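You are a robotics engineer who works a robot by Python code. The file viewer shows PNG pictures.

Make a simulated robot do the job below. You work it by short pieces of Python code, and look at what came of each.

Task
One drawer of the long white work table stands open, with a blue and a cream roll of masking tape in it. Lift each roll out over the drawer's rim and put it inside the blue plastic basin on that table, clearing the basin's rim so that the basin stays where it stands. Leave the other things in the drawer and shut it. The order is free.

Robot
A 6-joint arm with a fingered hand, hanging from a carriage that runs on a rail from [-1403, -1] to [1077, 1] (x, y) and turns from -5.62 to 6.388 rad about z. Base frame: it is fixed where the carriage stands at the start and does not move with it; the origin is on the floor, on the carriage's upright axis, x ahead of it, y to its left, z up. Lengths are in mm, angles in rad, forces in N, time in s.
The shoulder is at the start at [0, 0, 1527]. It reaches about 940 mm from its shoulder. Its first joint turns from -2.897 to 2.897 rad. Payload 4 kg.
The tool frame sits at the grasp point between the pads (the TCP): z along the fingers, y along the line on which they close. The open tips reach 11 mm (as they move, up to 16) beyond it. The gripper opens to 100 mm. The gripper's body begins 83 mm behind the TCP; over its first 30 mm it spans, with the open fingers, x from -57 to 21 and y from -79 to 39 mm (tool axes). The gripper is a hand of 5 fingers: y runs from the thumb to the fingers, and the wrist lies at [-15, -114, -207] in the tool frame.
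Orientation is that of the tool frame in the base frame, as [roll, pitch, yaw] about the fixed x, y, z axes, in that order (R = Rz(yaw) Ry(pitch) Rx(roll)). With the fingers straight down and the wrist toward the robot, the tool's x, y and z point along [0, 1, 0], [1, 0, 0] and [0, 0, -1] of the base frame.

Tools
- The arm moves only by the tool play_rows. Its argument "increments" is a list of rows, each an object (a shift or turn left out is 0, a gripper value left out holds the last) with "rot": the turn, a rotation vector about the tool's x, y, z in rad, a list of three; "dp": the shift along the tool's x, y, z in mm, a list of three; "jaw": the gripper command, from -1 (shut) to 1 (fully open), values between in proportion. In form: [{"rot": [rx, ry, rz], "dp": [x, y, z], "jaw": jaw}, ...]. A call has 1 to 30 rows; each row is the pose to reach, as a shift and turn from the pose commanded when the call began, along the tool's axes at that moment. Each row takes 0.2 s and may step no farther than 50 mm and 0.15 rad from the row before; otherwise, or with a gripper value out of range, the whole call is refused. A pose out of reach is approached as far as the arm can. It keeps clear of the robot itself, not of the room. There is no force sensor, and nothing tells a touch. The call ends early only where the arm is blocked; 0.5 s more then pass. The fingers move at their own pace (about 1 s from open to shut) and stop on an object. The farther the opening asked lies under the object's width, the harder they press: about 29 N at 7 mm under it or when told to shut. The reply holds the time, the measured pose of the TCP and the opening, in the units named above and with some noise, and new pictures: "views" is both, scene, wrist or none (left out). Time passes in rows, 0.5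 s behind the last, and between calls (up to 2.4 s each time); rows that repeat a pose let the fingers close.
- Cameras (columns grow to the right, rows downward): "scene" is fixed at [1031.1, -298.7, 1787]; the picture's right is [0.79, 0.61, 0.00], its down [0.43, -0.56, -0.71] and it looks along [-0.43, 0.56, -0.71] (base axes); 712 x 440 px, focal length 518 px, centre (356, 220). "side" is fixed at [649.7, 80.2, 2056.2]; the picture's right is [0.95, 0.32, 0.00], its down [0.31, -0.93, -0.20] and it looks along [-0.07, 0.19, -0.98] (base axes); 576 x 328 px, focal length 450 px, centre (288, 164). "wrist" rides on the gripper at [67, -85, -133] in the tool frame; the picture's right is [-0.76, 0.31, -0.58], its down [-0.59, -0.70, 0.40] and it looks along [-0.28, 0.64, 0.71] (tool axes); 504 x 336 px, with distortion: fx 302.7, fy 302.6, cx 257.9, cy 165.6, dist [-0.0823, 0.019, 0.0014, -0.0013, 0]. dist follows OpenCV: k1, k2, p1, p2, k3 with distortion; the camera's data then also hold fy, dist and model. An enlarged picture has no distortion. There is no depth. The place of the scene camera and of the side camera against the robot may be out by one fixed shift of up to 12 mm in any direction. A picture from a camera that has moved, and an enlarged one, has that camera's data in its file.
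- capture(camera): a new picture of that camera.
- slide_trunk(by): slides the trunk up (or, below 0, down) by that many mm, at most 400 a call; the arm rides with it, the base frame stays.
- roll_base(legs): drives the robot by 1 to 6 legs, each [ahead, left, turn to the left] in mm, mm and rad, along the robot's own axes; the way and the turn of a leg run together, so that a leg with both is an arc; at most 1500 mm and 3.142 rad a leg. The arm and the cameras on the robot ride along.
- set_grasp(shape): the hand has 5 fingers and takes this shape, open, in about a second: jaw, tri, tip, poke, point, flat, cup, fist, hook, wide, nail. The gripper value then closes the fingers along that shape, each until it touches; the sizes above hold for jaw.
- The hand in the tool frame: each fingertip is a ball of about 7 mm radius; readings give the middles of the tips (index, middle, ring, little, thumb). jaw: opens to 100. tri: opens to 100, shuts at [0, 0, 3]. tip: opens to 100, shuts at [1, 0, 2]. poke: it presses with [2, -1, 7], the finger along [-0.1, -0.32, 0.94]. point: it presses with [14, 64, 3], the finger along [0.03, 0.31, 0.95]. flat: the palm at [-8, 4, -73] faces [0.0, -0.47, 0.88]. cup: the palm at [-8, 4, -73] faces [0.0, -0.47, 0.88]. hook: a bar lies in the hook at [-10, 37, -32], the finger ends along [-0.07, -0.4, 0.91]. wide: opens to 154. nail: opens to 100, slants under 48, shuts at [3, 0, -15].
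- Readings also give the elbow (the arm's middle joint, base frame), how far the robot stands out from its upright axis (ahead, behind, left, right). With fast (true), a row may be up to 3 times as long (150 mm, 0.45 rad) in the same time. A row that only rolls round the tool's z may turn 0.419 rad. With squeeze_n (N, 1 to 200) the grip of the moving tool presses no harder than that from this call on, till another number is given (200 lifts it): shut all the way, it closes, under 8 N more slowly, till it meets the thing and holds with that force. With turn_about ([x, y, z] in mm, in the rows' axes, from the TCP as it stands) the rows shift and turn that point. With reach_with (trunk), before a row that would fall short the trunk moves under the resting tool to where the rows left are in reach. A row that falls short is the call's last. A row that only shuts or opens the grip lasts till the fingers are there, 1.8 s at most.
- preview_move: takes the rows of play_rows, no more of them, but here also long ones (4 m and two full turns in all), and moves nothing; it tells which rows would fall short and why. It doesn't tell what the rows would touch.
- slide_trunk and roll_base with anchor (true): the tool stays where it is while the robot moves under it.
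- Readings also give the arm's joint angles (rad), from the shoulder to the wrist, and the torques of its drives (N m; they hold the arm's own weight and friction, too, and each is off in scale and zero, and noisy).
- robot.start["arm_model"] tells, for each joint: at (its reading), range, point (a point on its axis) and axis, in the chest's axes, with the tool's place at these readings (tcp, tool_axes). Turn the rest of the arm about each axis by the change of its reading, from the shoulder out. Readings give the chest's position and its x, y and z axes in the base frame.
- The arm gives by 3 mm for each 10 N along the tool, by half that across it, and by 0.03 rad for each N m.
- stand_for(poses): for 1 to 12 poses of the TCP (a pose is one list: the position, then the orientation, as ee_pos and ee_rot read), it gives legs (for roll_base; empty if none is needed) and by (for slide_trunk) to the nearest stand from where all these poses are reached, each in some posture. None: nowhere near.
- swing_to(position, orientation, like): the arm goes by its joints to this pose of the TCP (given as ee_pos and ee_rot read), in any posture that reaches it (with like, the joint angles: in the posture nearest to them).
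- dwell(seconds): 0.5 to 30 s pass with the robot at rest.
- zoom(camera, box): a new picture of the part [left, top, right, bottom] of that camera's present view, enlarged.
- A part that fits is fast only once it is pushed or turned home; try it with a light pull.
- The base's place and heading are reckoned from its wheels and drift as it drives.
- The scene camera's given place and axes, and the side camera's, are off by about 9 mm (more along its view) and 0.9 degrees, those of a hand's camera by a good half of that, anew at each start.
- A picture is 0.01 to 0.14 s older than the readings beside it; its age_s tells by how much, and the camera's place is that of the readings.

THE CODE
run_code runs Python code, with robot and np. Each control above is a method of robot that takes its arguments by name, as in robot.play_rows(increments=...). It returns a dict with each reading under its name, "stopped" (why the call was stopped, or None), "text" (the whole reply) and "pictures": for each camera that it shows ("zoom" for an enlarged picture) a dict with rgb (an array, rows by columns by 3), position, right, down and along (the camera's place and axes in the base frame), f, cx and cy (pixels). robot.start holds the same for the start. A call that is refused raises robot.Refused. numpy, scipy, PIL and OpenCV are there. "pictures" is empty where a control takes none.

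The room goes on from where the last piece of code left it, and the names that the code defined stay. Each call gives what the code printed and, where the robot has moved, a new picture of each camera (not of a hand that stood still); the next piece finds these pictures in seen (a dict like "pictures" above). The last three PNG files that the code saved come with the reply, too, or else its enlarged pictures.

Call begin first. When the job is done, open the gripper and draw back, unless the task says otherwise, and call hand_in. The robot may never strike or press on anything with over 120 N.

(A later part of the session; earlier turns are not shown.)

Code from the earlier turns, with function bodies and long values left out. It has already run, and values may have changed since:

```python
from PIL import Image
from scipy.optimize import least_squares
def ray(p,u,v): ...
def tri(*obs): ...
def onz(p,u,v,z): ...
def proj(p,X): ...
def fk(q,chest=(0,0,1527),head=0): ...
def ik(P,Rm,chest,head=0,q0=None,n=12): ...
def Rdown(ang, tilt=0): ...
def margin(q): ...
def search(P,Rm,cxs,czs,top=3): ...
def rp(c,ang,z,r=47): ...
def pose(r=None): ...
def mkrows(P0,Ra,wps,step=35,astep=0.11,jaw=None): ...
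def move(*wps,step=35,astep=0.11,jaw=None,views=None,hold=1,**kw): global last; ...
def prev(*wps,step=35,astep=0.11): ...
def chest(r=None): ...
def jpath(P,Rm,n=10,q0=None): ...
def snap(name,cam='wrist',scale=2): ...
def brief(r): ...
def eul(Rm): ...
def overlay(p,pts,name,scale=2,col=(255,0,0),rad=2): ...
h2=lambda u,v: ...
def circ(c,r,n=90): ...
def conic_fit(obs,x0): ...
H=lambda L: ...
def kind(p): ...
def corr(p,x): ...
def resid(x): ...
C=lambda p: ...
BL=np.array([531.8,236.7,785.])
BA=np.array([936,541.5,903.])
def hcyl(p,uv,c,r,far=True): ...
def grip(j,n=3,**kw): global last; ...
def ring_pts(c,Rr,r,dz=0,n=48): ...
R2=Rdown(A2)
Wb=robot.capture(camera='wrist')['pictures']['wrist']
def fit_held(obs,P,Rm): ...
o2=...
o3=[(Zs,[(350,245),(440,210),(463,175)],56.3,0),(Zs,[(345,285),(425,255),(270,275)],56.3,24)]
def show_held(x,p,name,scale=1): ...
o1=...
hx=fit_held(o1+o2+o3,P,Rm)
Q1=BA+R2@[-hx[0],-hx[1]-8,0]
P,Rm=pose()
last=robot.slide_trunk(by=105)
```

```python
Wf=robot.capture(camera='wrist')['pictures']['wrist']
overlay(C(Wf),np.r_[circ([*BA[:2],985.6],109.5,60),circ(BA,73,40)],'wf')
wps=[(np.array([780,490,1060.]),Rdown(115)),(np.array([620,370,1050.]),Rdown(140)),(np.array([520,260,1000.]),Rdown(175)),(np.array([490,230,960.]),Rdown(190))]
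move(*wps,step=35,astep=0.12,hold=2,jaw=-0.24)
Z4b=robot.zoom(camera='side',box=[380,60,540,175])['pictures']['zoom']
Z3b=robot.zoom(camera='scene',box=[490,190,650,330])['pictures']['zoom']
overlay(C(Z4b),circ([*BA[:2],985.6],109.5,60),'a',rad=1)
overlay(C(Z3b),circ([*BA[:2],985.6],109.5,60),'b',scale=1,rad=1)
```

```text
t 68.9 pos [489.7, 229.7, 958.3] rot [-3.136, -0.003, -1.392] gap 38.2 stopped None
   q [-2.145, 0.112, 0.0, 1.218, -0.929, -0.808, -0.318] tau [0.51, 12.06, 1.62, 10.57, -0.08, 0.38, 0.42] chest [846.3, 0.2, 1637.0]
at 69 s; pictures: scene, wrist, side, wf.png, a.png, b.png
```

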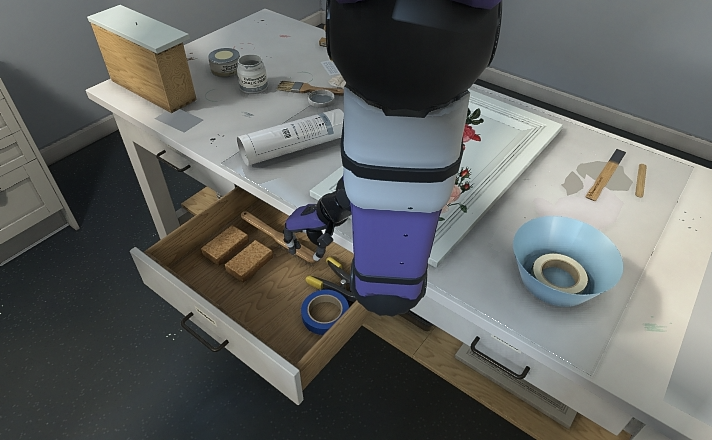

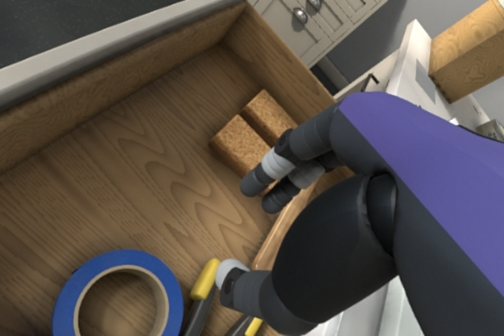

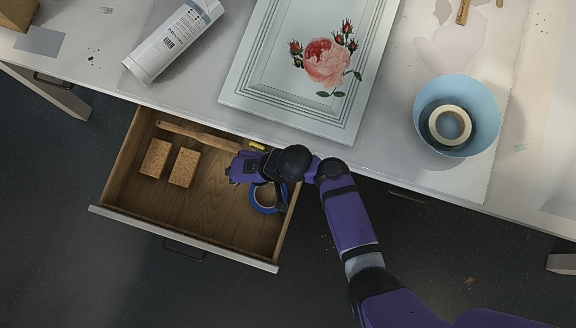

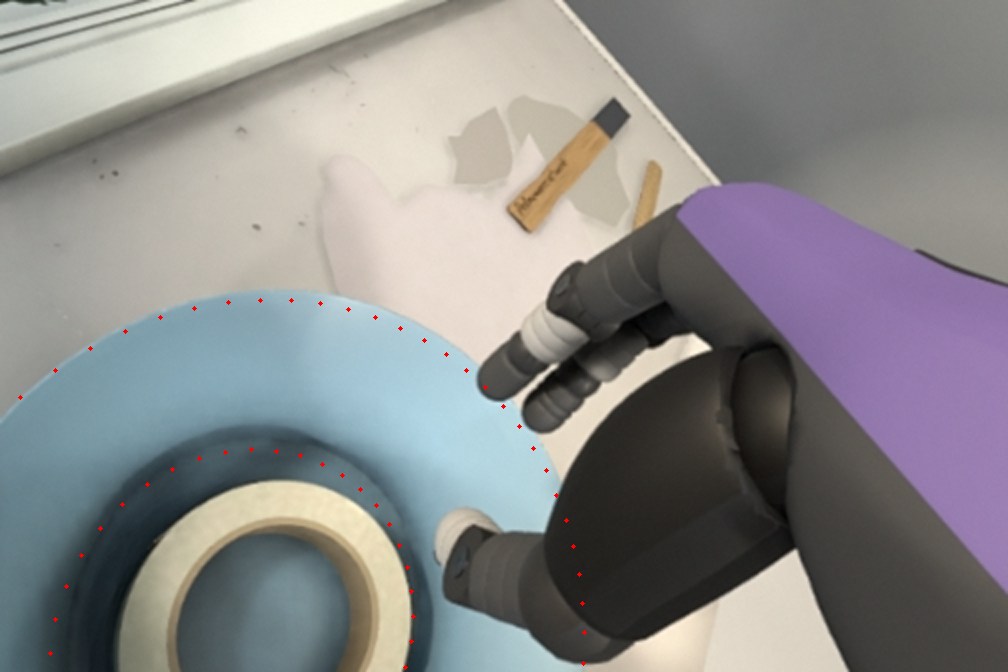

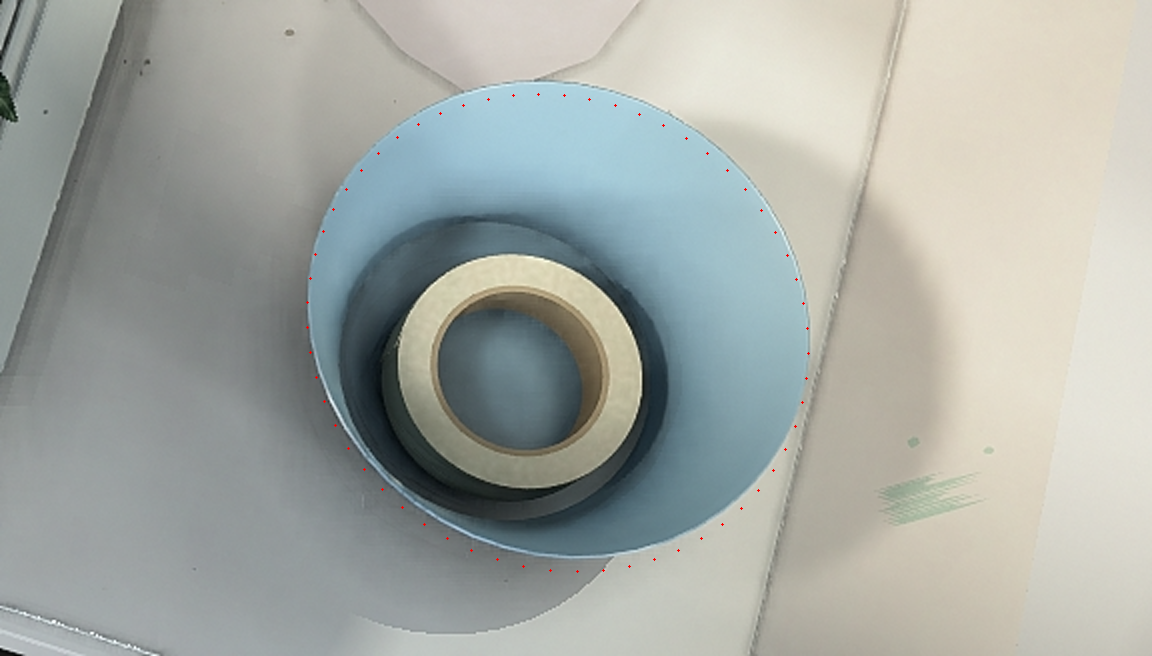

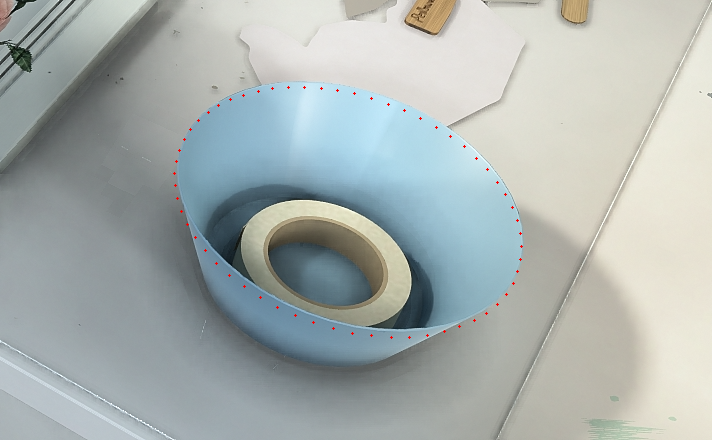

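```python
def fitc(obs,z,r0,c0):
    def f(x): return [np.hypot(*(onz(C(p),*uv,z)[:2]-x[:2]))-x[2] for p,L in obs for uv in L]
    r=least_squares(f,[*c0[:2],r0]);return r.x,np.std(r.fun)
print('rim',fitc([(Z4b,H([(308,305),(540,80),(810,340),(580,557)])),(Z3b,[(177,170),(300,82),(523,240),(398,329)])],985.6,109,BA))
print('cream',fitc([(Z4b,H([(398,360),(512,254),(642,378),(530,488)])),(Z3b,[(241,245),(302,200),(411,283)])],927,56,BA))
A3=195;G2=rp(BL,A3,776.5,r=46.3);R3=Rdown(A3)
move((np.r_[G2[:2],960],R3),hold=2)
last=robot.slide_trunk(by=-140);brief(last)
last=robot.dwell(seconds=0.5)
Wg=robot.capture(camera='wrist')['pictures']['wrist']
P,Rm=pose();tips=np.array(last['fingertips'])@Rm.T+P
overlay(C(Wg),np.r_[circ(BL,37.5,40),circ(BL,56.3,40),tips[[0,1,4]]],'wg')
Za=robot.zoom(camera='scene',box=[260,235,380,345])['pictures']['zoom']
overlay(C(Za),np.r_[circ(BL,37.5,40),tips[[0,1,4]]],'za',scale=1,rad=1)
```

```text
rim (array([935.2, 547.8, 109.5]), np.float64(0.3612026591605011))
cream (array([940.16, 541.91,  56.19]), np.float64(0.4589381293863141))
t 69.6 pos [486.3, 226.6, 960.2] rot [-3.14, 0.005, -1.312] gap 38.2 stopped None
   q [-2.147, 0.138, 0.0, 1.185, -0.979, -0.813, -0.353] tau [0.19, 12.49, 1.98, 9.4, -0.21, 0.46, 0.46] chest [846.2, 0.3, 1637.0]
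t 71.8 pos [487.4, 227.5, 821.4] rot [-3.141, 0.003, -1.314] gap 38.2 stopped None
   q [-2.147, 0.138, 0.0, 1.187, -0.983, -0.815, -0.347] tau [0.17, 13.33, 1.83, 9.98, -0.04, 0.53, 0.33] chest [847.2, 0.3, 1498.1]
at 72 s; pictures: scene, wrist, side, wg.png, za.png
```

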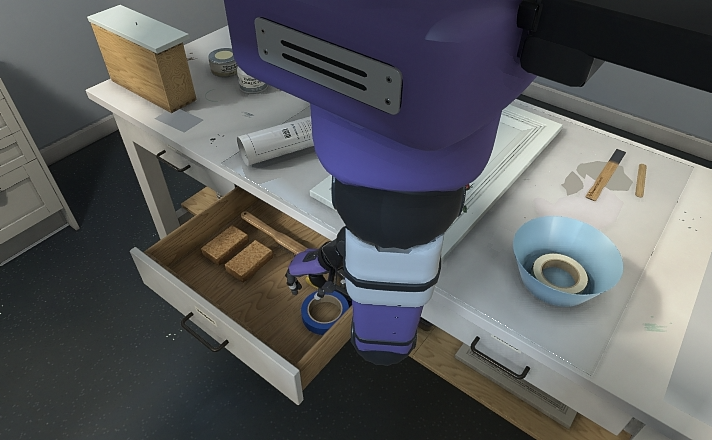

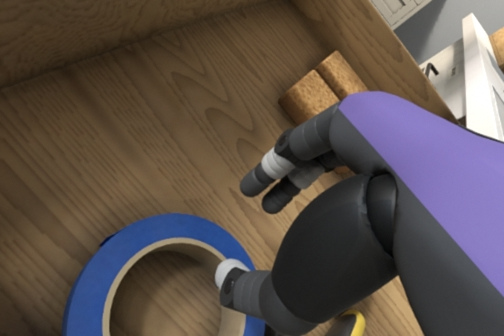

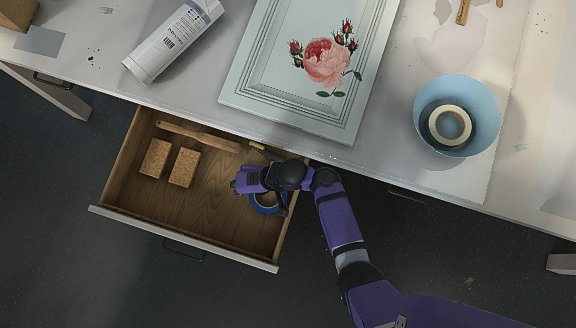

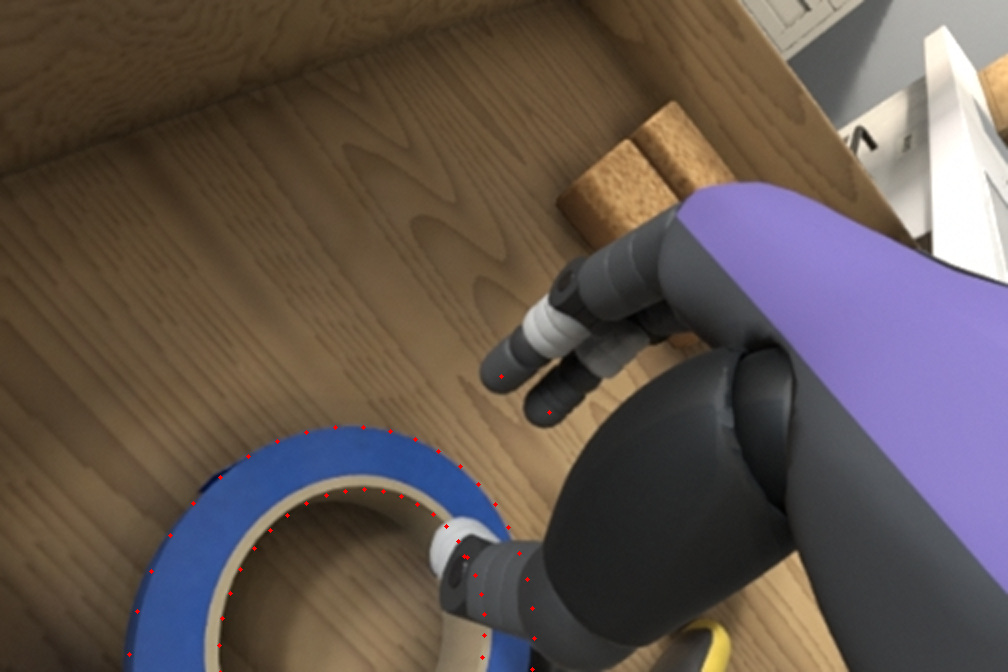

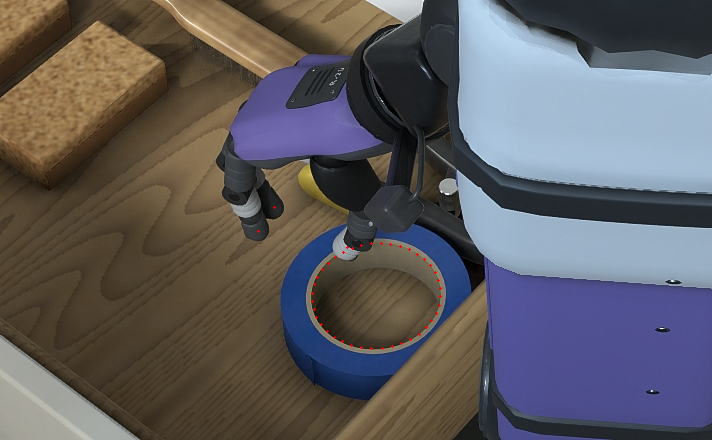

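```python
move((np.r_[G2[:2],800],R3),step=10,hold=2)
move((G2,R3),step=6,hold=2);print(G2)
Zb=robot.zoom(camera='scene',box=[270,255,370,345])['pictures']['zoom']
```

```text
t 73.4 pos [485.1, 224.8, 801.5] rot [-3.141, 0.003, -1.305] gap 38.2 stopped None
   q [-2.157, 0.152, 0.0, 1.1, -0.922, -0.771, -0.431] tau [-0.26, 11.46, 1.46, 10.1, -0.21, 0.37, 0.36] chest [847.2, 0.2, 1498.1]
t 74.9 pos [490.1, 224.4, 776.5] rot [3.141, -0.001, -1.312] gap 38.2 stopped None
   q [-2.162, 0.176, 0.0, 0.977, -0.843, -0.707, -0.529] tau [0.04, 12.52, 2.08, 9.62, -0.34, 0.26, 0.39] chest [847.1, 0.3, 1498.1]
[487.08 224.72 776.5 ]
at 75 s; pictures: scene, wrist, side, 118_zoom.png
```

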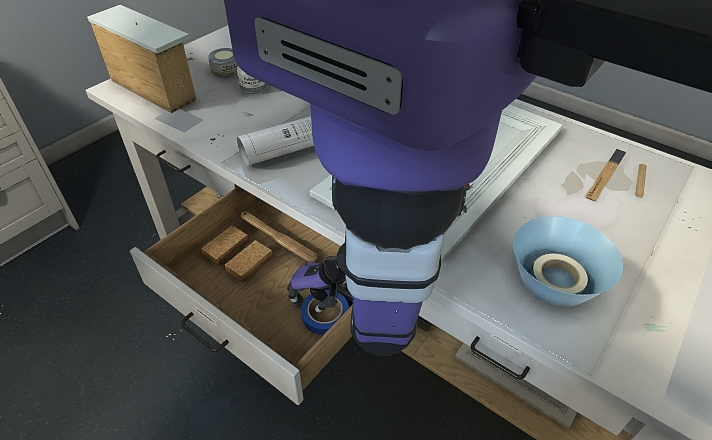

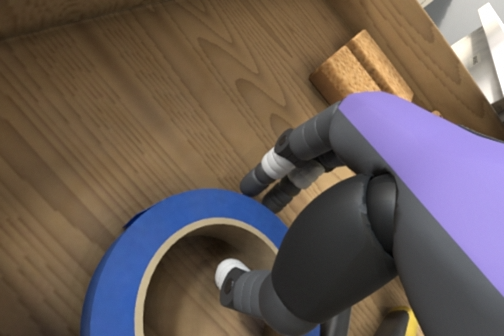

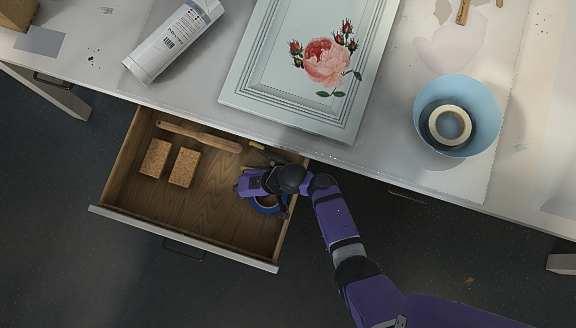

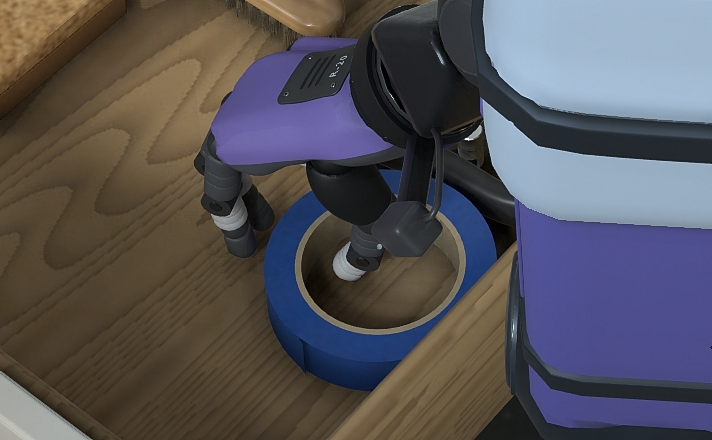

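```python
move((G2+[0.5,0,-0.7],R3),hold=2)
grip(-1,n=5);brief(last)
P,Rm=pose()
move((P+[-2,-2,25],Rm),step=6,hold=3);print(last['fingertips'])
Zb=robot.zoom(camera='scene',box=[265,245,375,345])['pictures']['zoom']
```

```text
t 75.6 pos [487.1, 225.5, 774.7] rot [3.141, 0.001, -1.312] gap 38.2 stopped None
   q [-2.168, 0.185, 0.0, 0.958, -0.834, -0.698, -0.536] tau [0.29, 12.8, 1.52, 9.41, -0.36, 0.3, 0.45] chest [847.1, 0.3, 1498.1]
gap 8.4 [[2.4, 10.3, 3.0], [-9.4, 9.4, 3.8], [-23.4, -18.9, -53.7], [-32.1, -16.5, -61.7], [-0.6, -14.4, 1.7]]
t 78.3 pos [487.3, 225.3, 774.5] rot [3.141, -0.001, -1.312] gap 8.4 stopped None
   q [-2.168, 0.185, 0.0, 0.958, -0.834, -0.7, -0.536] tau [-0.44, 13.15, 1.7, 9.97, -0.32, 0.24, 0.4] chest [847.2, 0.3, 1498.1]
t 80.3 pos [485.4, 220.8, 798.9] rot [3.139, -0.001, -1.312] gap 4.5 stopped None
   q [-2.166, 0.148, 0.0, 1.098, -0.906, -0.764, -0.431] tau [0.29, 13.04, 1.69, 9.46, -0.1, 0.49, 0.37] chest [847.2, 0.2, 1498.1]
[[9.0, 8.9, 2.9], [-7.9, 11.0, 3.9], [-23.0, -18.8, -55.0], [-32.7, -17.5, -62.8], [-2.4, -13.9, 2.8]]
at 80 s; pictures: scene, wrist, side, 123_zoom.png
```

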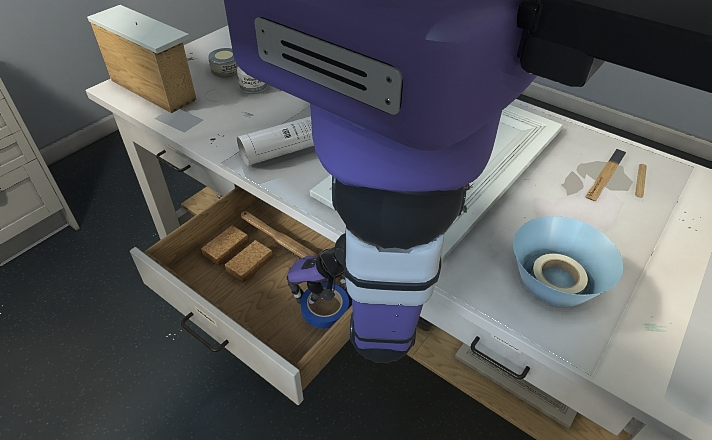

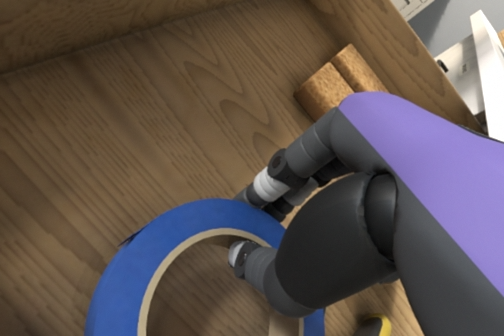

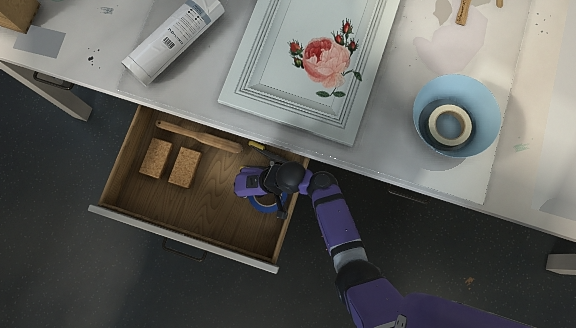

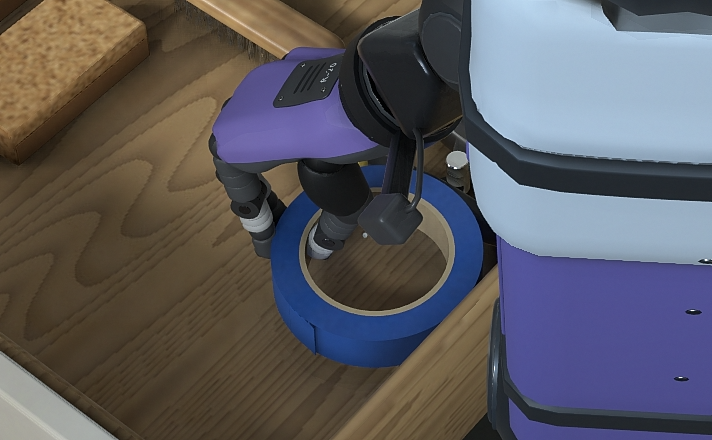

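```python
Wh=snap('wh');P,Rm=pose()
hb=fit_held([(Zb,[(305,254),(380,310),(449,250),(420,205)],37.5,0),(Zb,[(271,255),(375,341),(483,245),(370,166)],56.3,0),(Zb,[(375,367),(290,325)],56.3,24),
 (Wh,H([(430,397),(330,422),(240,495)]),56.3,0),(Wh,H([(445,467),(360,500),(310,570),(290,650)]),37.5,0)],P,Rm)
for i in range(2):
    last=robot.dwell(seconds=1.5);print(last['finger_gap'],last['fingertips'])
Wi=snap('wi')
```

```text
top centre in tool [ -1.68 -50.02 -14.85] tilt deg [ 4.98 -2.57] rms 0.7354677832028924 [ 0.3  0.1  0.7 -1.7 -0.4 -0.2 -0.3  0.4 -0.7 -1.5 -0.3 -0.9 -0.2  1.   0.8  0.4  0.3]
4.4 [[9.0, 8.9, 2.9], [-8.8, 10.8, 4.3], [-23.0, -18.8, -55.0], [-32.7, -17.5, -62.8], [-2.4, -13.9, 2.8]]
4.3 [[8.4, 10.0, 3.2], [-8.8, 10.8, 4.3], [-23.0, -18.8, -55.0], [-32.7, -17.5, -62.8], [-1.1, -14.1, 2.5]]
at 83 s; pictures: scene, wrist, side, wh.png, wi.png
```

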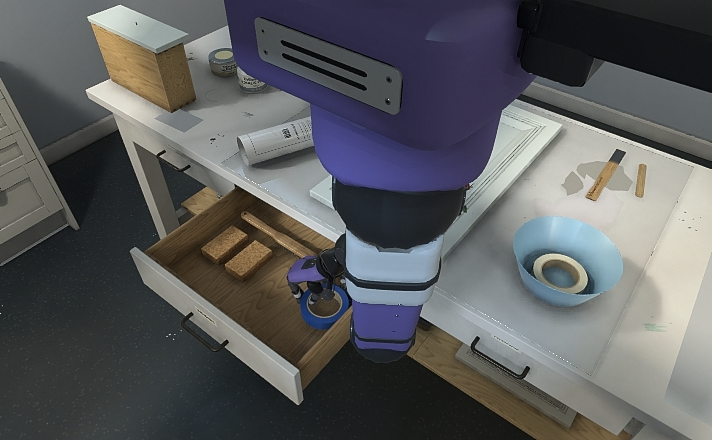

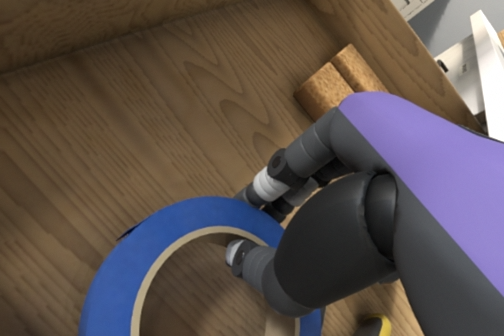

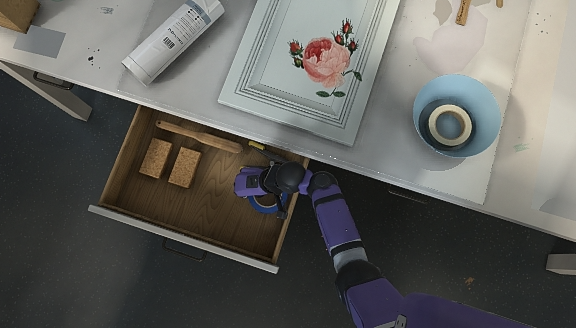

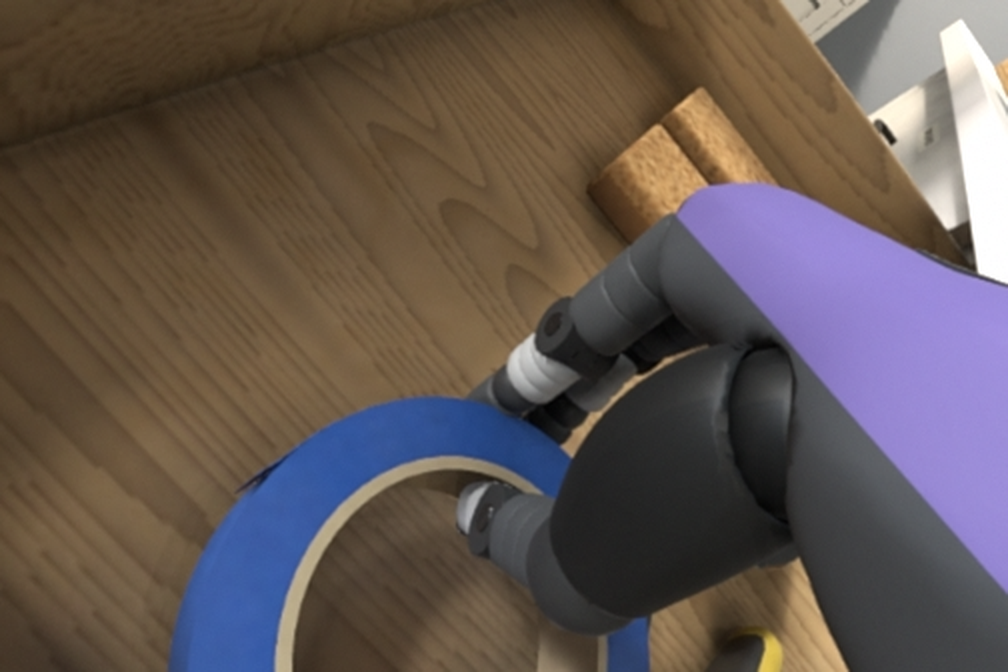

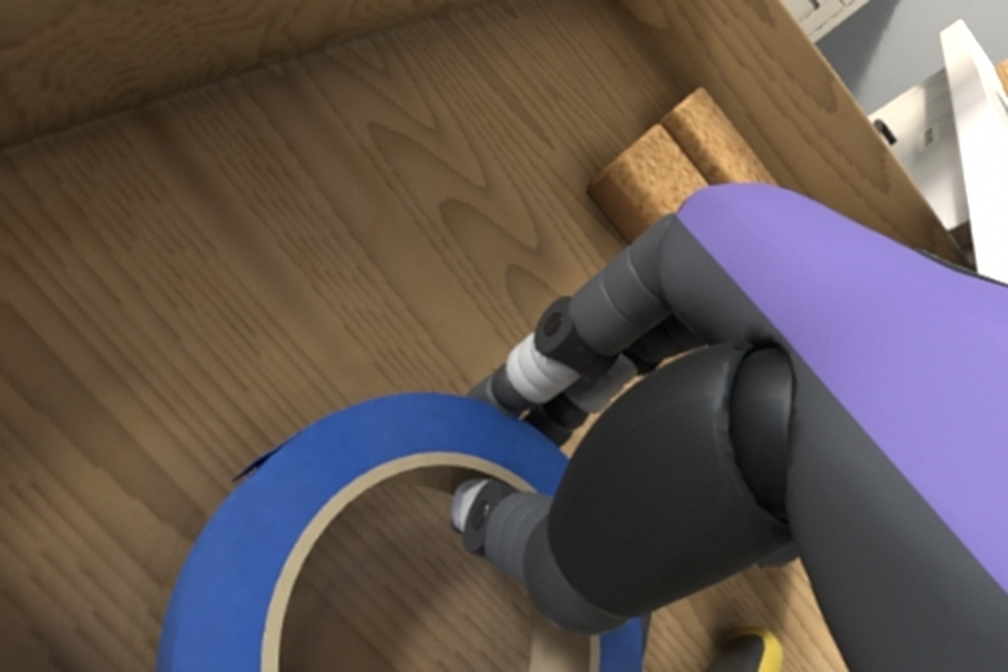

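```python
last=robot.slide_trunk(by=140);brief(last);print(last['fingertips'])
BA2=np.array([935.2,547.8,903.]);CR2=np.array([940.2,541.9,927.])
Q2=CR2+R2@[0,50-3,0];Q2[2]=1060
move((np.array([480,235,1000.]),Rdown(182)),(np.array([490,265,1050.]),Rdown(165)),step=22,astep=0.08,hold=1);print(last['fingertips'])
Wj=snap('wj')
```

```text
t 85.5 pos [485.2, 221.8, 938.7] rot [3.141, -0.003, -1.313] gap 5.5 stopped None
   q [-2.164, 0.154, 0.0, 1.1, -0.92, -0.771, -0.417] tau [0.39, 12.85, 1.36, 10.01, -0.34, 0.31, 0.42] chest [846.2, -0.3, 1635.7]
[[9.4, 11.2, 2.4], [-8.4, 8.8, 3.4], [-23.0, -18.8, -55.0], [-32.7, -17.5, -62.8], [3.3, -14.4, 2.4]]
t 87.6 pos [490.6, 266.0, 1050.1] rot [3.14, -0.003, -1.828] gap 5.6 stopped None
   q [-2.18, 0.002, 0.0, 1.669, -0.799, -0.998, 0.12] tau [0.93, 10.44, 1.58, 12.4, 0.28, 0.55, 0.33] chest [846.3, -0.4, 1635.8]
[[9.1, 9.9, 3.2], [-10.0, 10.0, 4.2], [-23.0, -18.8, -55.0], [-32.7, -17.5, -62.8], [-0.6, -14.1, 3.0]]
at 88 s; pictures: scene, wrist, side, wj.png
```

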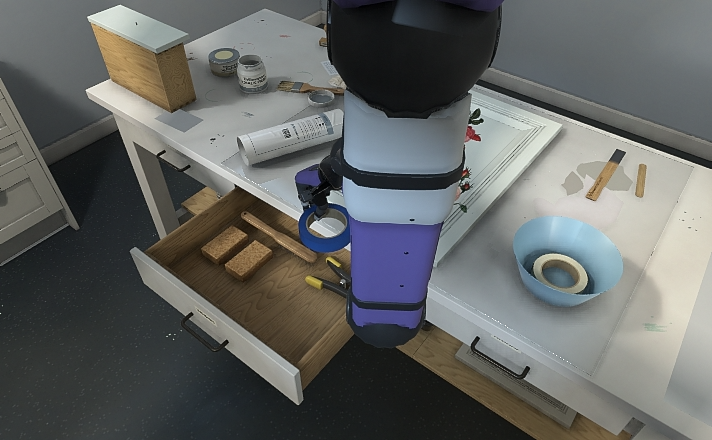

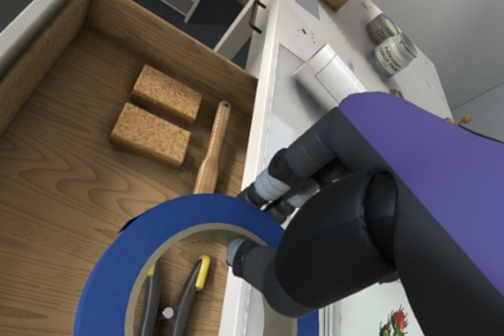

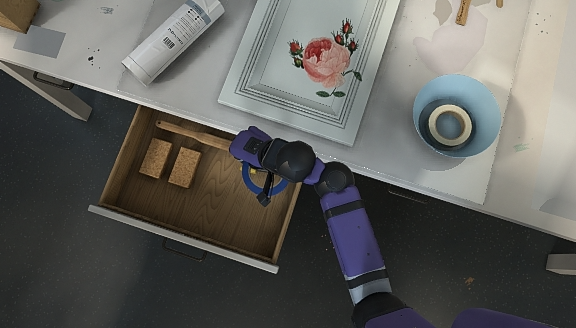

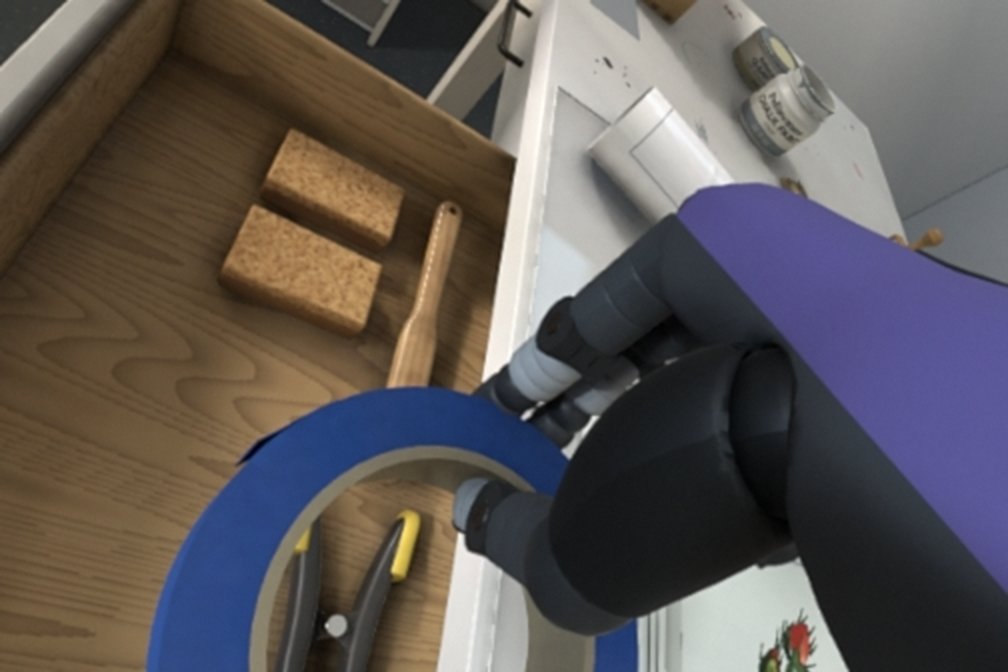

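```python
wps=[(np.array([620,370,1060.]),Rdown(138)),(np.array([780,490,1060.]),Rdown(115)),(Q2,R2)]
move(*wps,step=26,hold=3);print(Q2,last['fingertips'])
P,Rm=pose()
Wk=snap('wk')
Zd=robot.zoom(camera='side',box=[420,70,520,145])['pictures']['zoom'];Image.fromarray(Zd['rgb']).save('zd.png')
Zs=robot.zoom(camera='scene',box=[530,200,640,290])['pictures']['zoom'];Image.fromarray(Zs['rgb']).save('zs.png')
```

```text
t 92.7 pos [931.6, 586.2, 1062.0] rot [3.137, 0.001, -2.963] gap 5.6 stopped None
   q [-1.246, 0.374, 0.0, 1.204, -0.501, -0.927, 0.002] tau [-0.3, 18.46, 1.62, 13.04, 0.27, 0.49, 0.31] chest [846.2, -0.4, 1635.8]
[ 932.04  588.19 1060.  ] [[9.1, 9.9, 3.2], [-10.0, 10.0, 4.2], [-23.0, -18.8, -55.0], [-32.7, -17.5, -62.8], [-0.6, -14.1, 3.0]]
at 93 s; pictures: scene, wrist, side, wk.png, zd.png, zs.png
```

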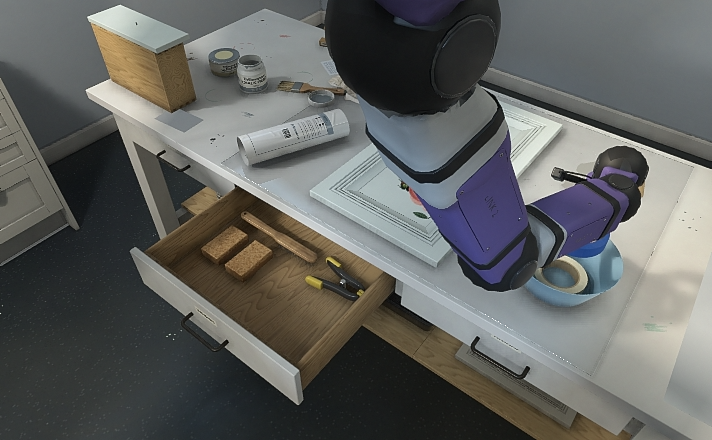

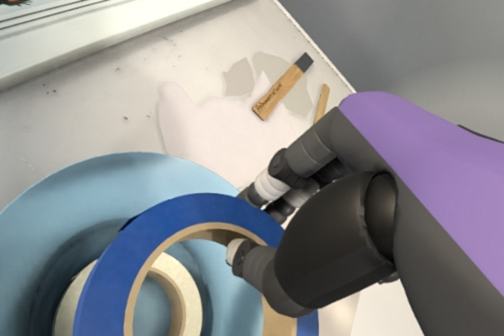

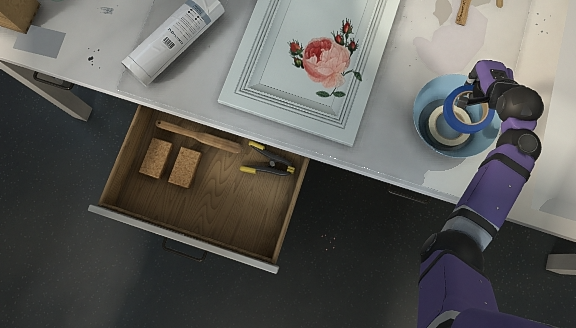

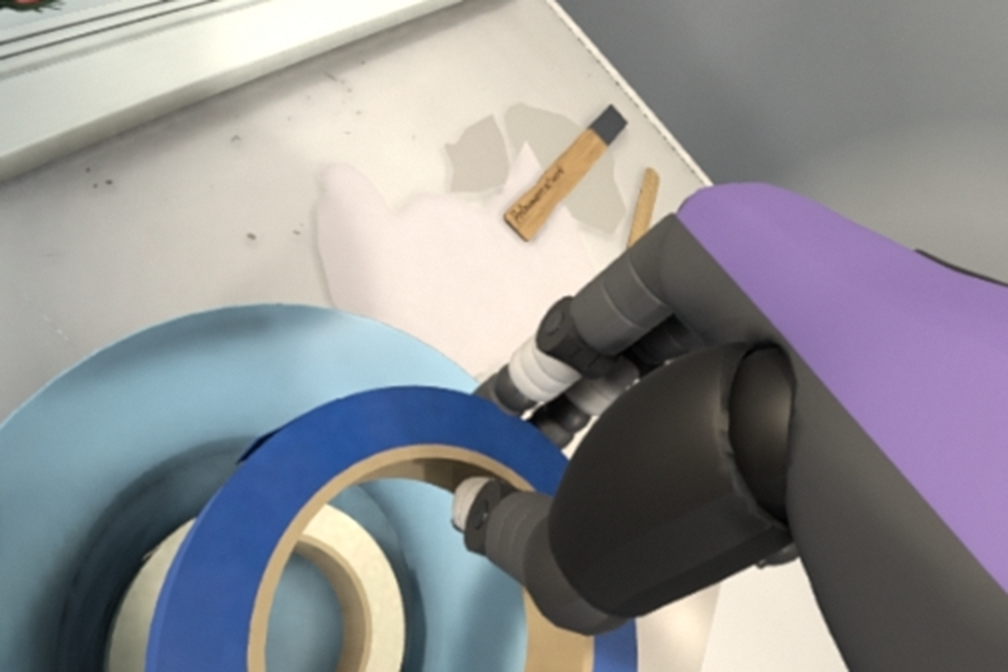

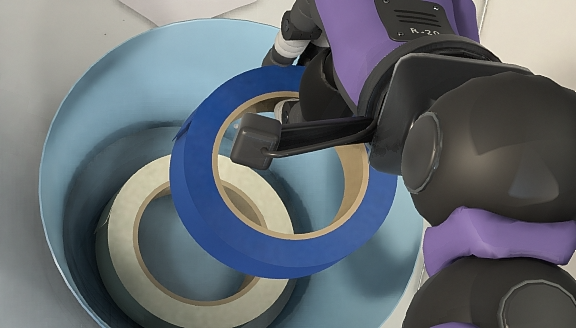

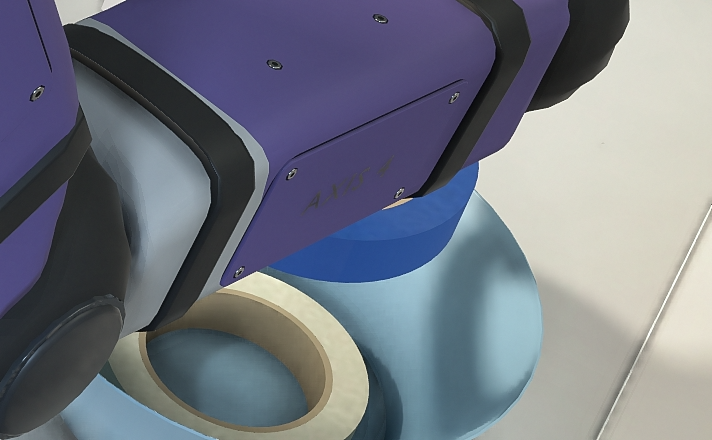

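```python
hb=fit_held([(Wk,H([(430,386),(330,402),(240,470),(172,600)]),56.3,0),(Wk,H([(435,457),(350,485),(290,555),(266,650)]),37.5,0),(Wk,H([(526,640),(390,478)]),37.5,24),
 (Zd,[(218,160),(292,234),(364,165),(275,96)],37.5,0),(Zd,[(184,160),(290,65),(295,266),(397,185)],56.3,0),(Zd,[(169,175),(285,279)],56.3,24),
 (Zs,[(360,241),(450,208),(479,170)],56.3,0),(Zs,[(360,283),(440,252),(285,272)],56.3,24)],P,Rm)
Q2=CR2+R2@[-hb[0],-hb[1]-5,0];print(Q2,'r from basin centre',R2.T@(Q2-BA2))
move((np.r_[Q2[:2],1058],R2),hold=2)
last=robot.slide_trunk(by=-95);brief(last)
Wl=snap('wl')
Zd=robot.zoom(camera='side',box=[400,65,520,170])['pictures']['zoom'];Image.fromarray(Zd['rgb']).save('zd.png')
```

```text
top centre in tool [  2.34 -48.24  -6.13] tilt deg [-1.1  -1.95] rms 1.0915039700372833 [-0.9 -0.2  0.1  0.4 -0.1  0.7  1.5  1.9 -1.9  0.1 -0.7  0.3  2.   1.4 -1.7  0.  -1.   0.6 -1.  -0.3  0.4 -2.4  1.   0.9  0.5 -0. ]
[934.99 584.89 927.  ] r from basin centre [ -6.24  36.56 -24.  ]
t 93.4 pos [934.9, 584.6, 1057.3] rot [-3.139, 0.007, -2.974] gap 5.6 stopped None
   q [-1.246, 0.372, 0.0, 1.197, -0.482, -0.927, -0.01] tau [0.08, 18.88, 1.57, 12.34, 0.3, 0.6, 0.38] chest [846.2, -0.4, 1635.8]
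t 95.2 pos [935.5, 584.9, 962.8] rot [-3.139, 0.007, -2.974] gap 5.6 stopped None
   q [-1.246, 0.374, 0.0, 1.187, -0.478, -0.918, -0.017] tau [0.83, 20.6, 1.03, 12.64, 0.12, 0.62, 0.44] chest [847.3, 0.7, 1544.3]
at 95 s; pictures: scene, wrist, side, wl.png, zd.png
```

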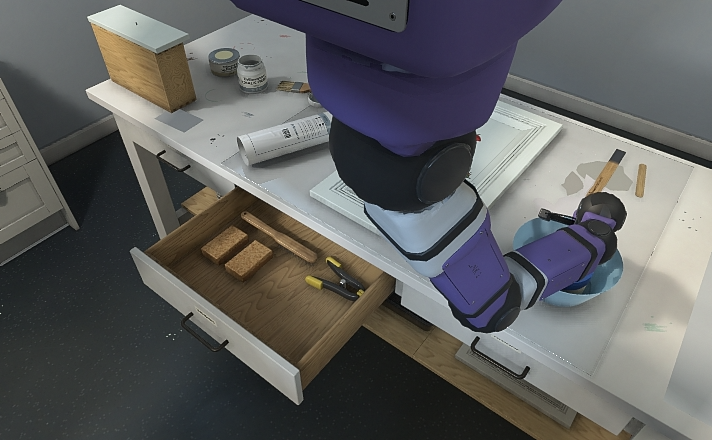

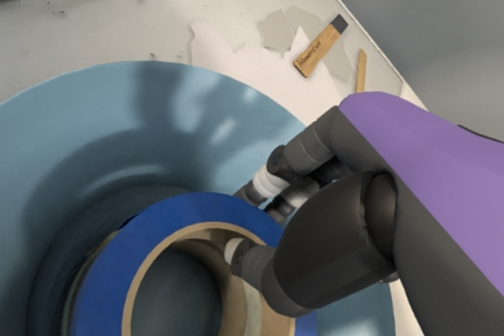

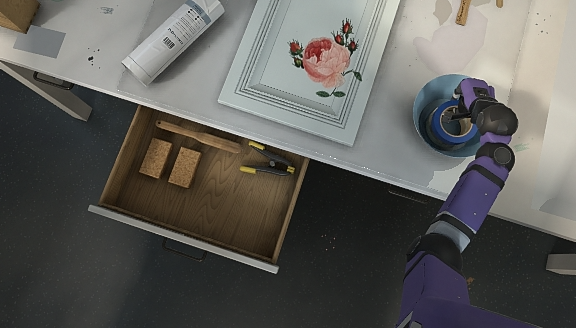

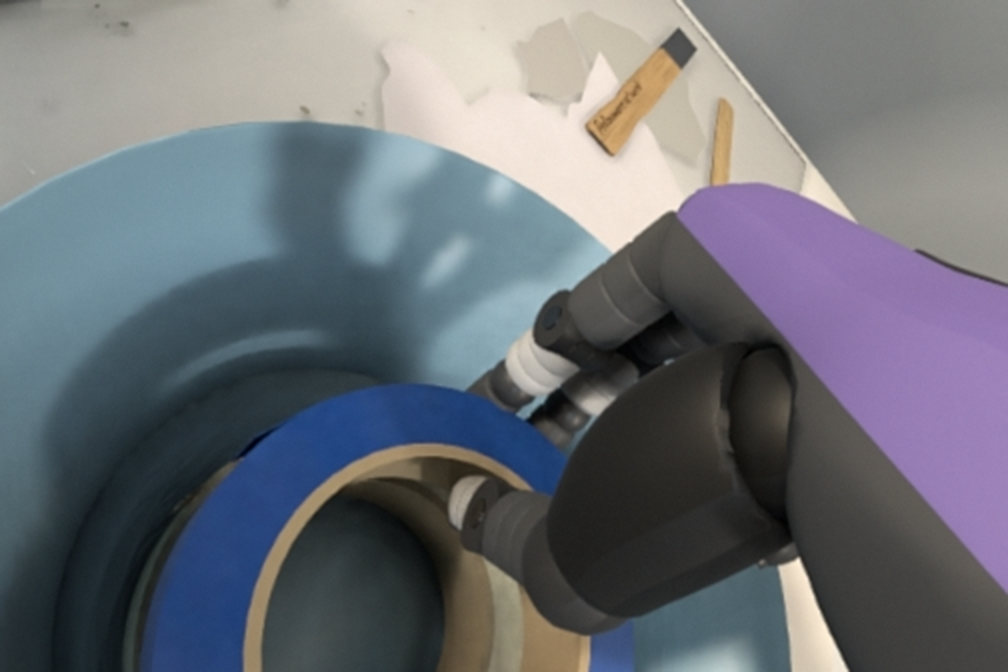

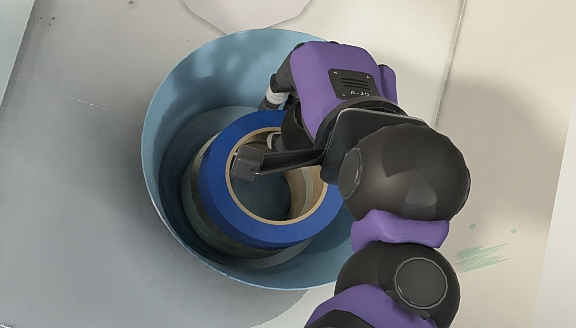

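```python
move((np.r_[Q2[:2],949],R2),step=5,hold=2)
move((np.r_[Q2[:2],944.3],R2),step=2.5,hold=2);print(last['fingertips'])
Wm=snap('wm')
grip(-0.6,n=2);grip(-0.42,n=2);brief(last)
Wn=snap('wn')
```

```text
t 96.3 pos [935.0, 586.0, 950.1] rot [-3.139, -0.002, -2.964] gap 5.6 stopped None
   q [-1.244, 0.384, 0.0, 1.126, -0.468, -0.874, -0.044] tau [0.58, 19.5, 1.56, 12.47, 0.17, 0.35, 0.3] chest [847.4, 0.7, 1544.3]
t 97.4 pos [935.2, 583.7, 944.8] rot [3.139, -0.006, -2.963] gap 5.7 stopped None
   q [-1.241, 0.38, 0.0, 1.114, -0.468, -0.853, -0.047] tau [0.53, 17.38, 1.63, 10.33, 0.15, 0.43, 0.37] chest [847.4, 0.8, 1544.4]
[[10.7, 10.2, 2.9], [-9.0, 10.0, 3.9], [-23.0, -18.8, -55.0], [-32.7, -17.5, -62.8], [-0.3, -14.3, 3.2]]
gap 19.8 [[8.8, 16.4, 3.4], [-8.6, 16.8, 4.0], [-23.0, -16.7, -42.8], [-32.8, -16.1, -52.0], [-0.2, -18.7, 3.7]]
gap 27.1 [[8.2, 22.1, 4.0], [-9.1, 21.3, 4.0], [-23.8, -16.8, -40.9], [-32.6, -16.3, -48.8], [0.1, -22.0, 2.9]]
t 99.8 pos [934.0, 583.7, 943.8] rot [3.138, -0.006, -2.964] gap 27.1 stopped None
   q [-1.241, 0.38, 0.0, 1.11, -0.466, -0.85, -0.049] tau [-0.05, 19.49, 1.6, 12.43, 0.16, 0.48, 0.39] chest [847.4, 0.8, 1544.3]
at 100 s; pictures: scene, wrist, side, wm.png, wn.png
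```

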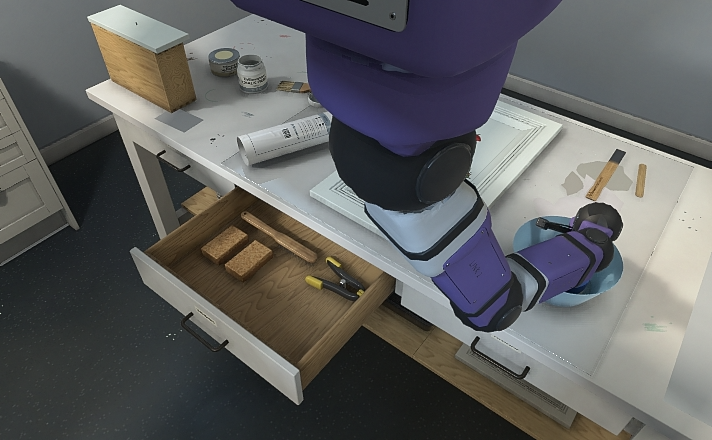

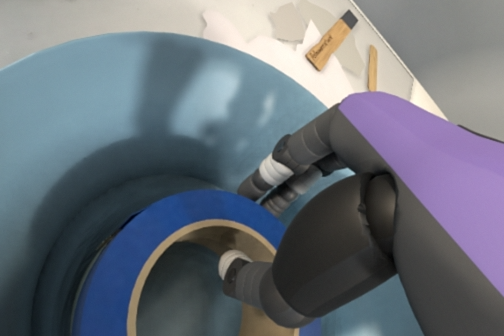

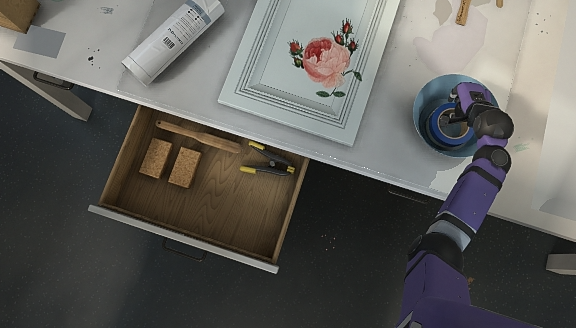

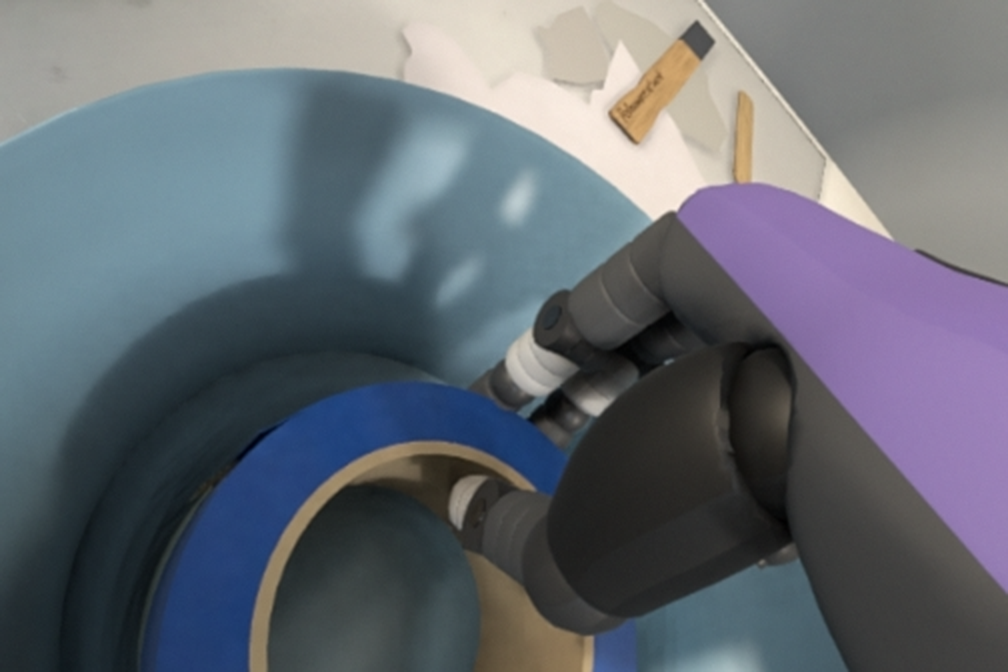

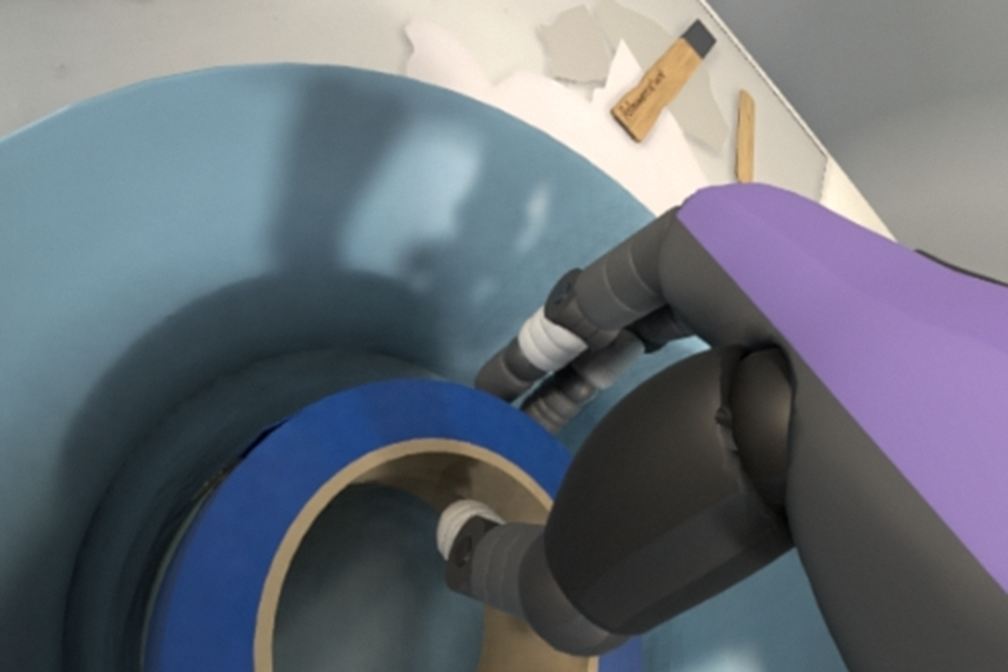

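```python
P,Rm=pose()
move((P+[0,0,30],R2),step=7,hold=1)
last=robot.slide_trunk(by=92);brief(last)
move((np.array([780,470,1065.]),Rdown(112)),hold=1)
Z4c=robot.zoom(camera='side',box=[380,60,540,175])['pictures']['zoom']
Z3c=robot.zoom(camera='scene',box=[490,190,650,330])['pictures']['zoom']
overlay(C(Z4c),circ([*BA2[:2],985.6],109.5,60),'a',rad=1)
Zx=robot.zoom(camera='scene',box=[370,260,660,440])['pictures']['zoom'];Image.fromarray(Zx['rgb']).save('b.png')
Zy=robot.zoom(camera='side',box=[70,70,340,290])['pictures']['zoom'];Image.fromarray(Zy['rgb']).save('c.png')
```

```text
t 101.3 pos [936.1, 584.9, 973.2] rot [-3.139, 0.0, -2.972] gap 27.1 stopped None
   q [-1.239, 0.374, 0.0, 1.22, -0.513, -0.948, 0.019] tau [0.07, 19.2, 1.62, 11.7, 0.25, 0.52, 0.4] chest [847.3, 0.7, 1544.3]
t 103.0 pos [934.8, 585.2, 1065.9] rot [-3.139, -0.001, -2.972] gap 27.1 stopped None
   q [-1.239, 0.374, 0.0, 1.223, -0.518, -0.951, 0.024] tau [0.26, 18.84, 1.87, 12.43, 0.18, 0.33, 0.41] chest [848.0, 0.9, 1632.5]
t 104.7 pos [777.2, 468.9, 1065.0] rot [-3.141, 0.002, -2.756] gap 27.1 stopped None
   q [-1.491, 0.033, 0.0, 1.679, -0.564, -1.051, 0.122] tau [-0.17, 11.81, 1.6, 12.47, 0.23, 0.39, 0.32] chest [848.0, 0.8, 1632.5]
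at 105 s; pictures: scene, wrist, side, a.png, b.png, c.png
```

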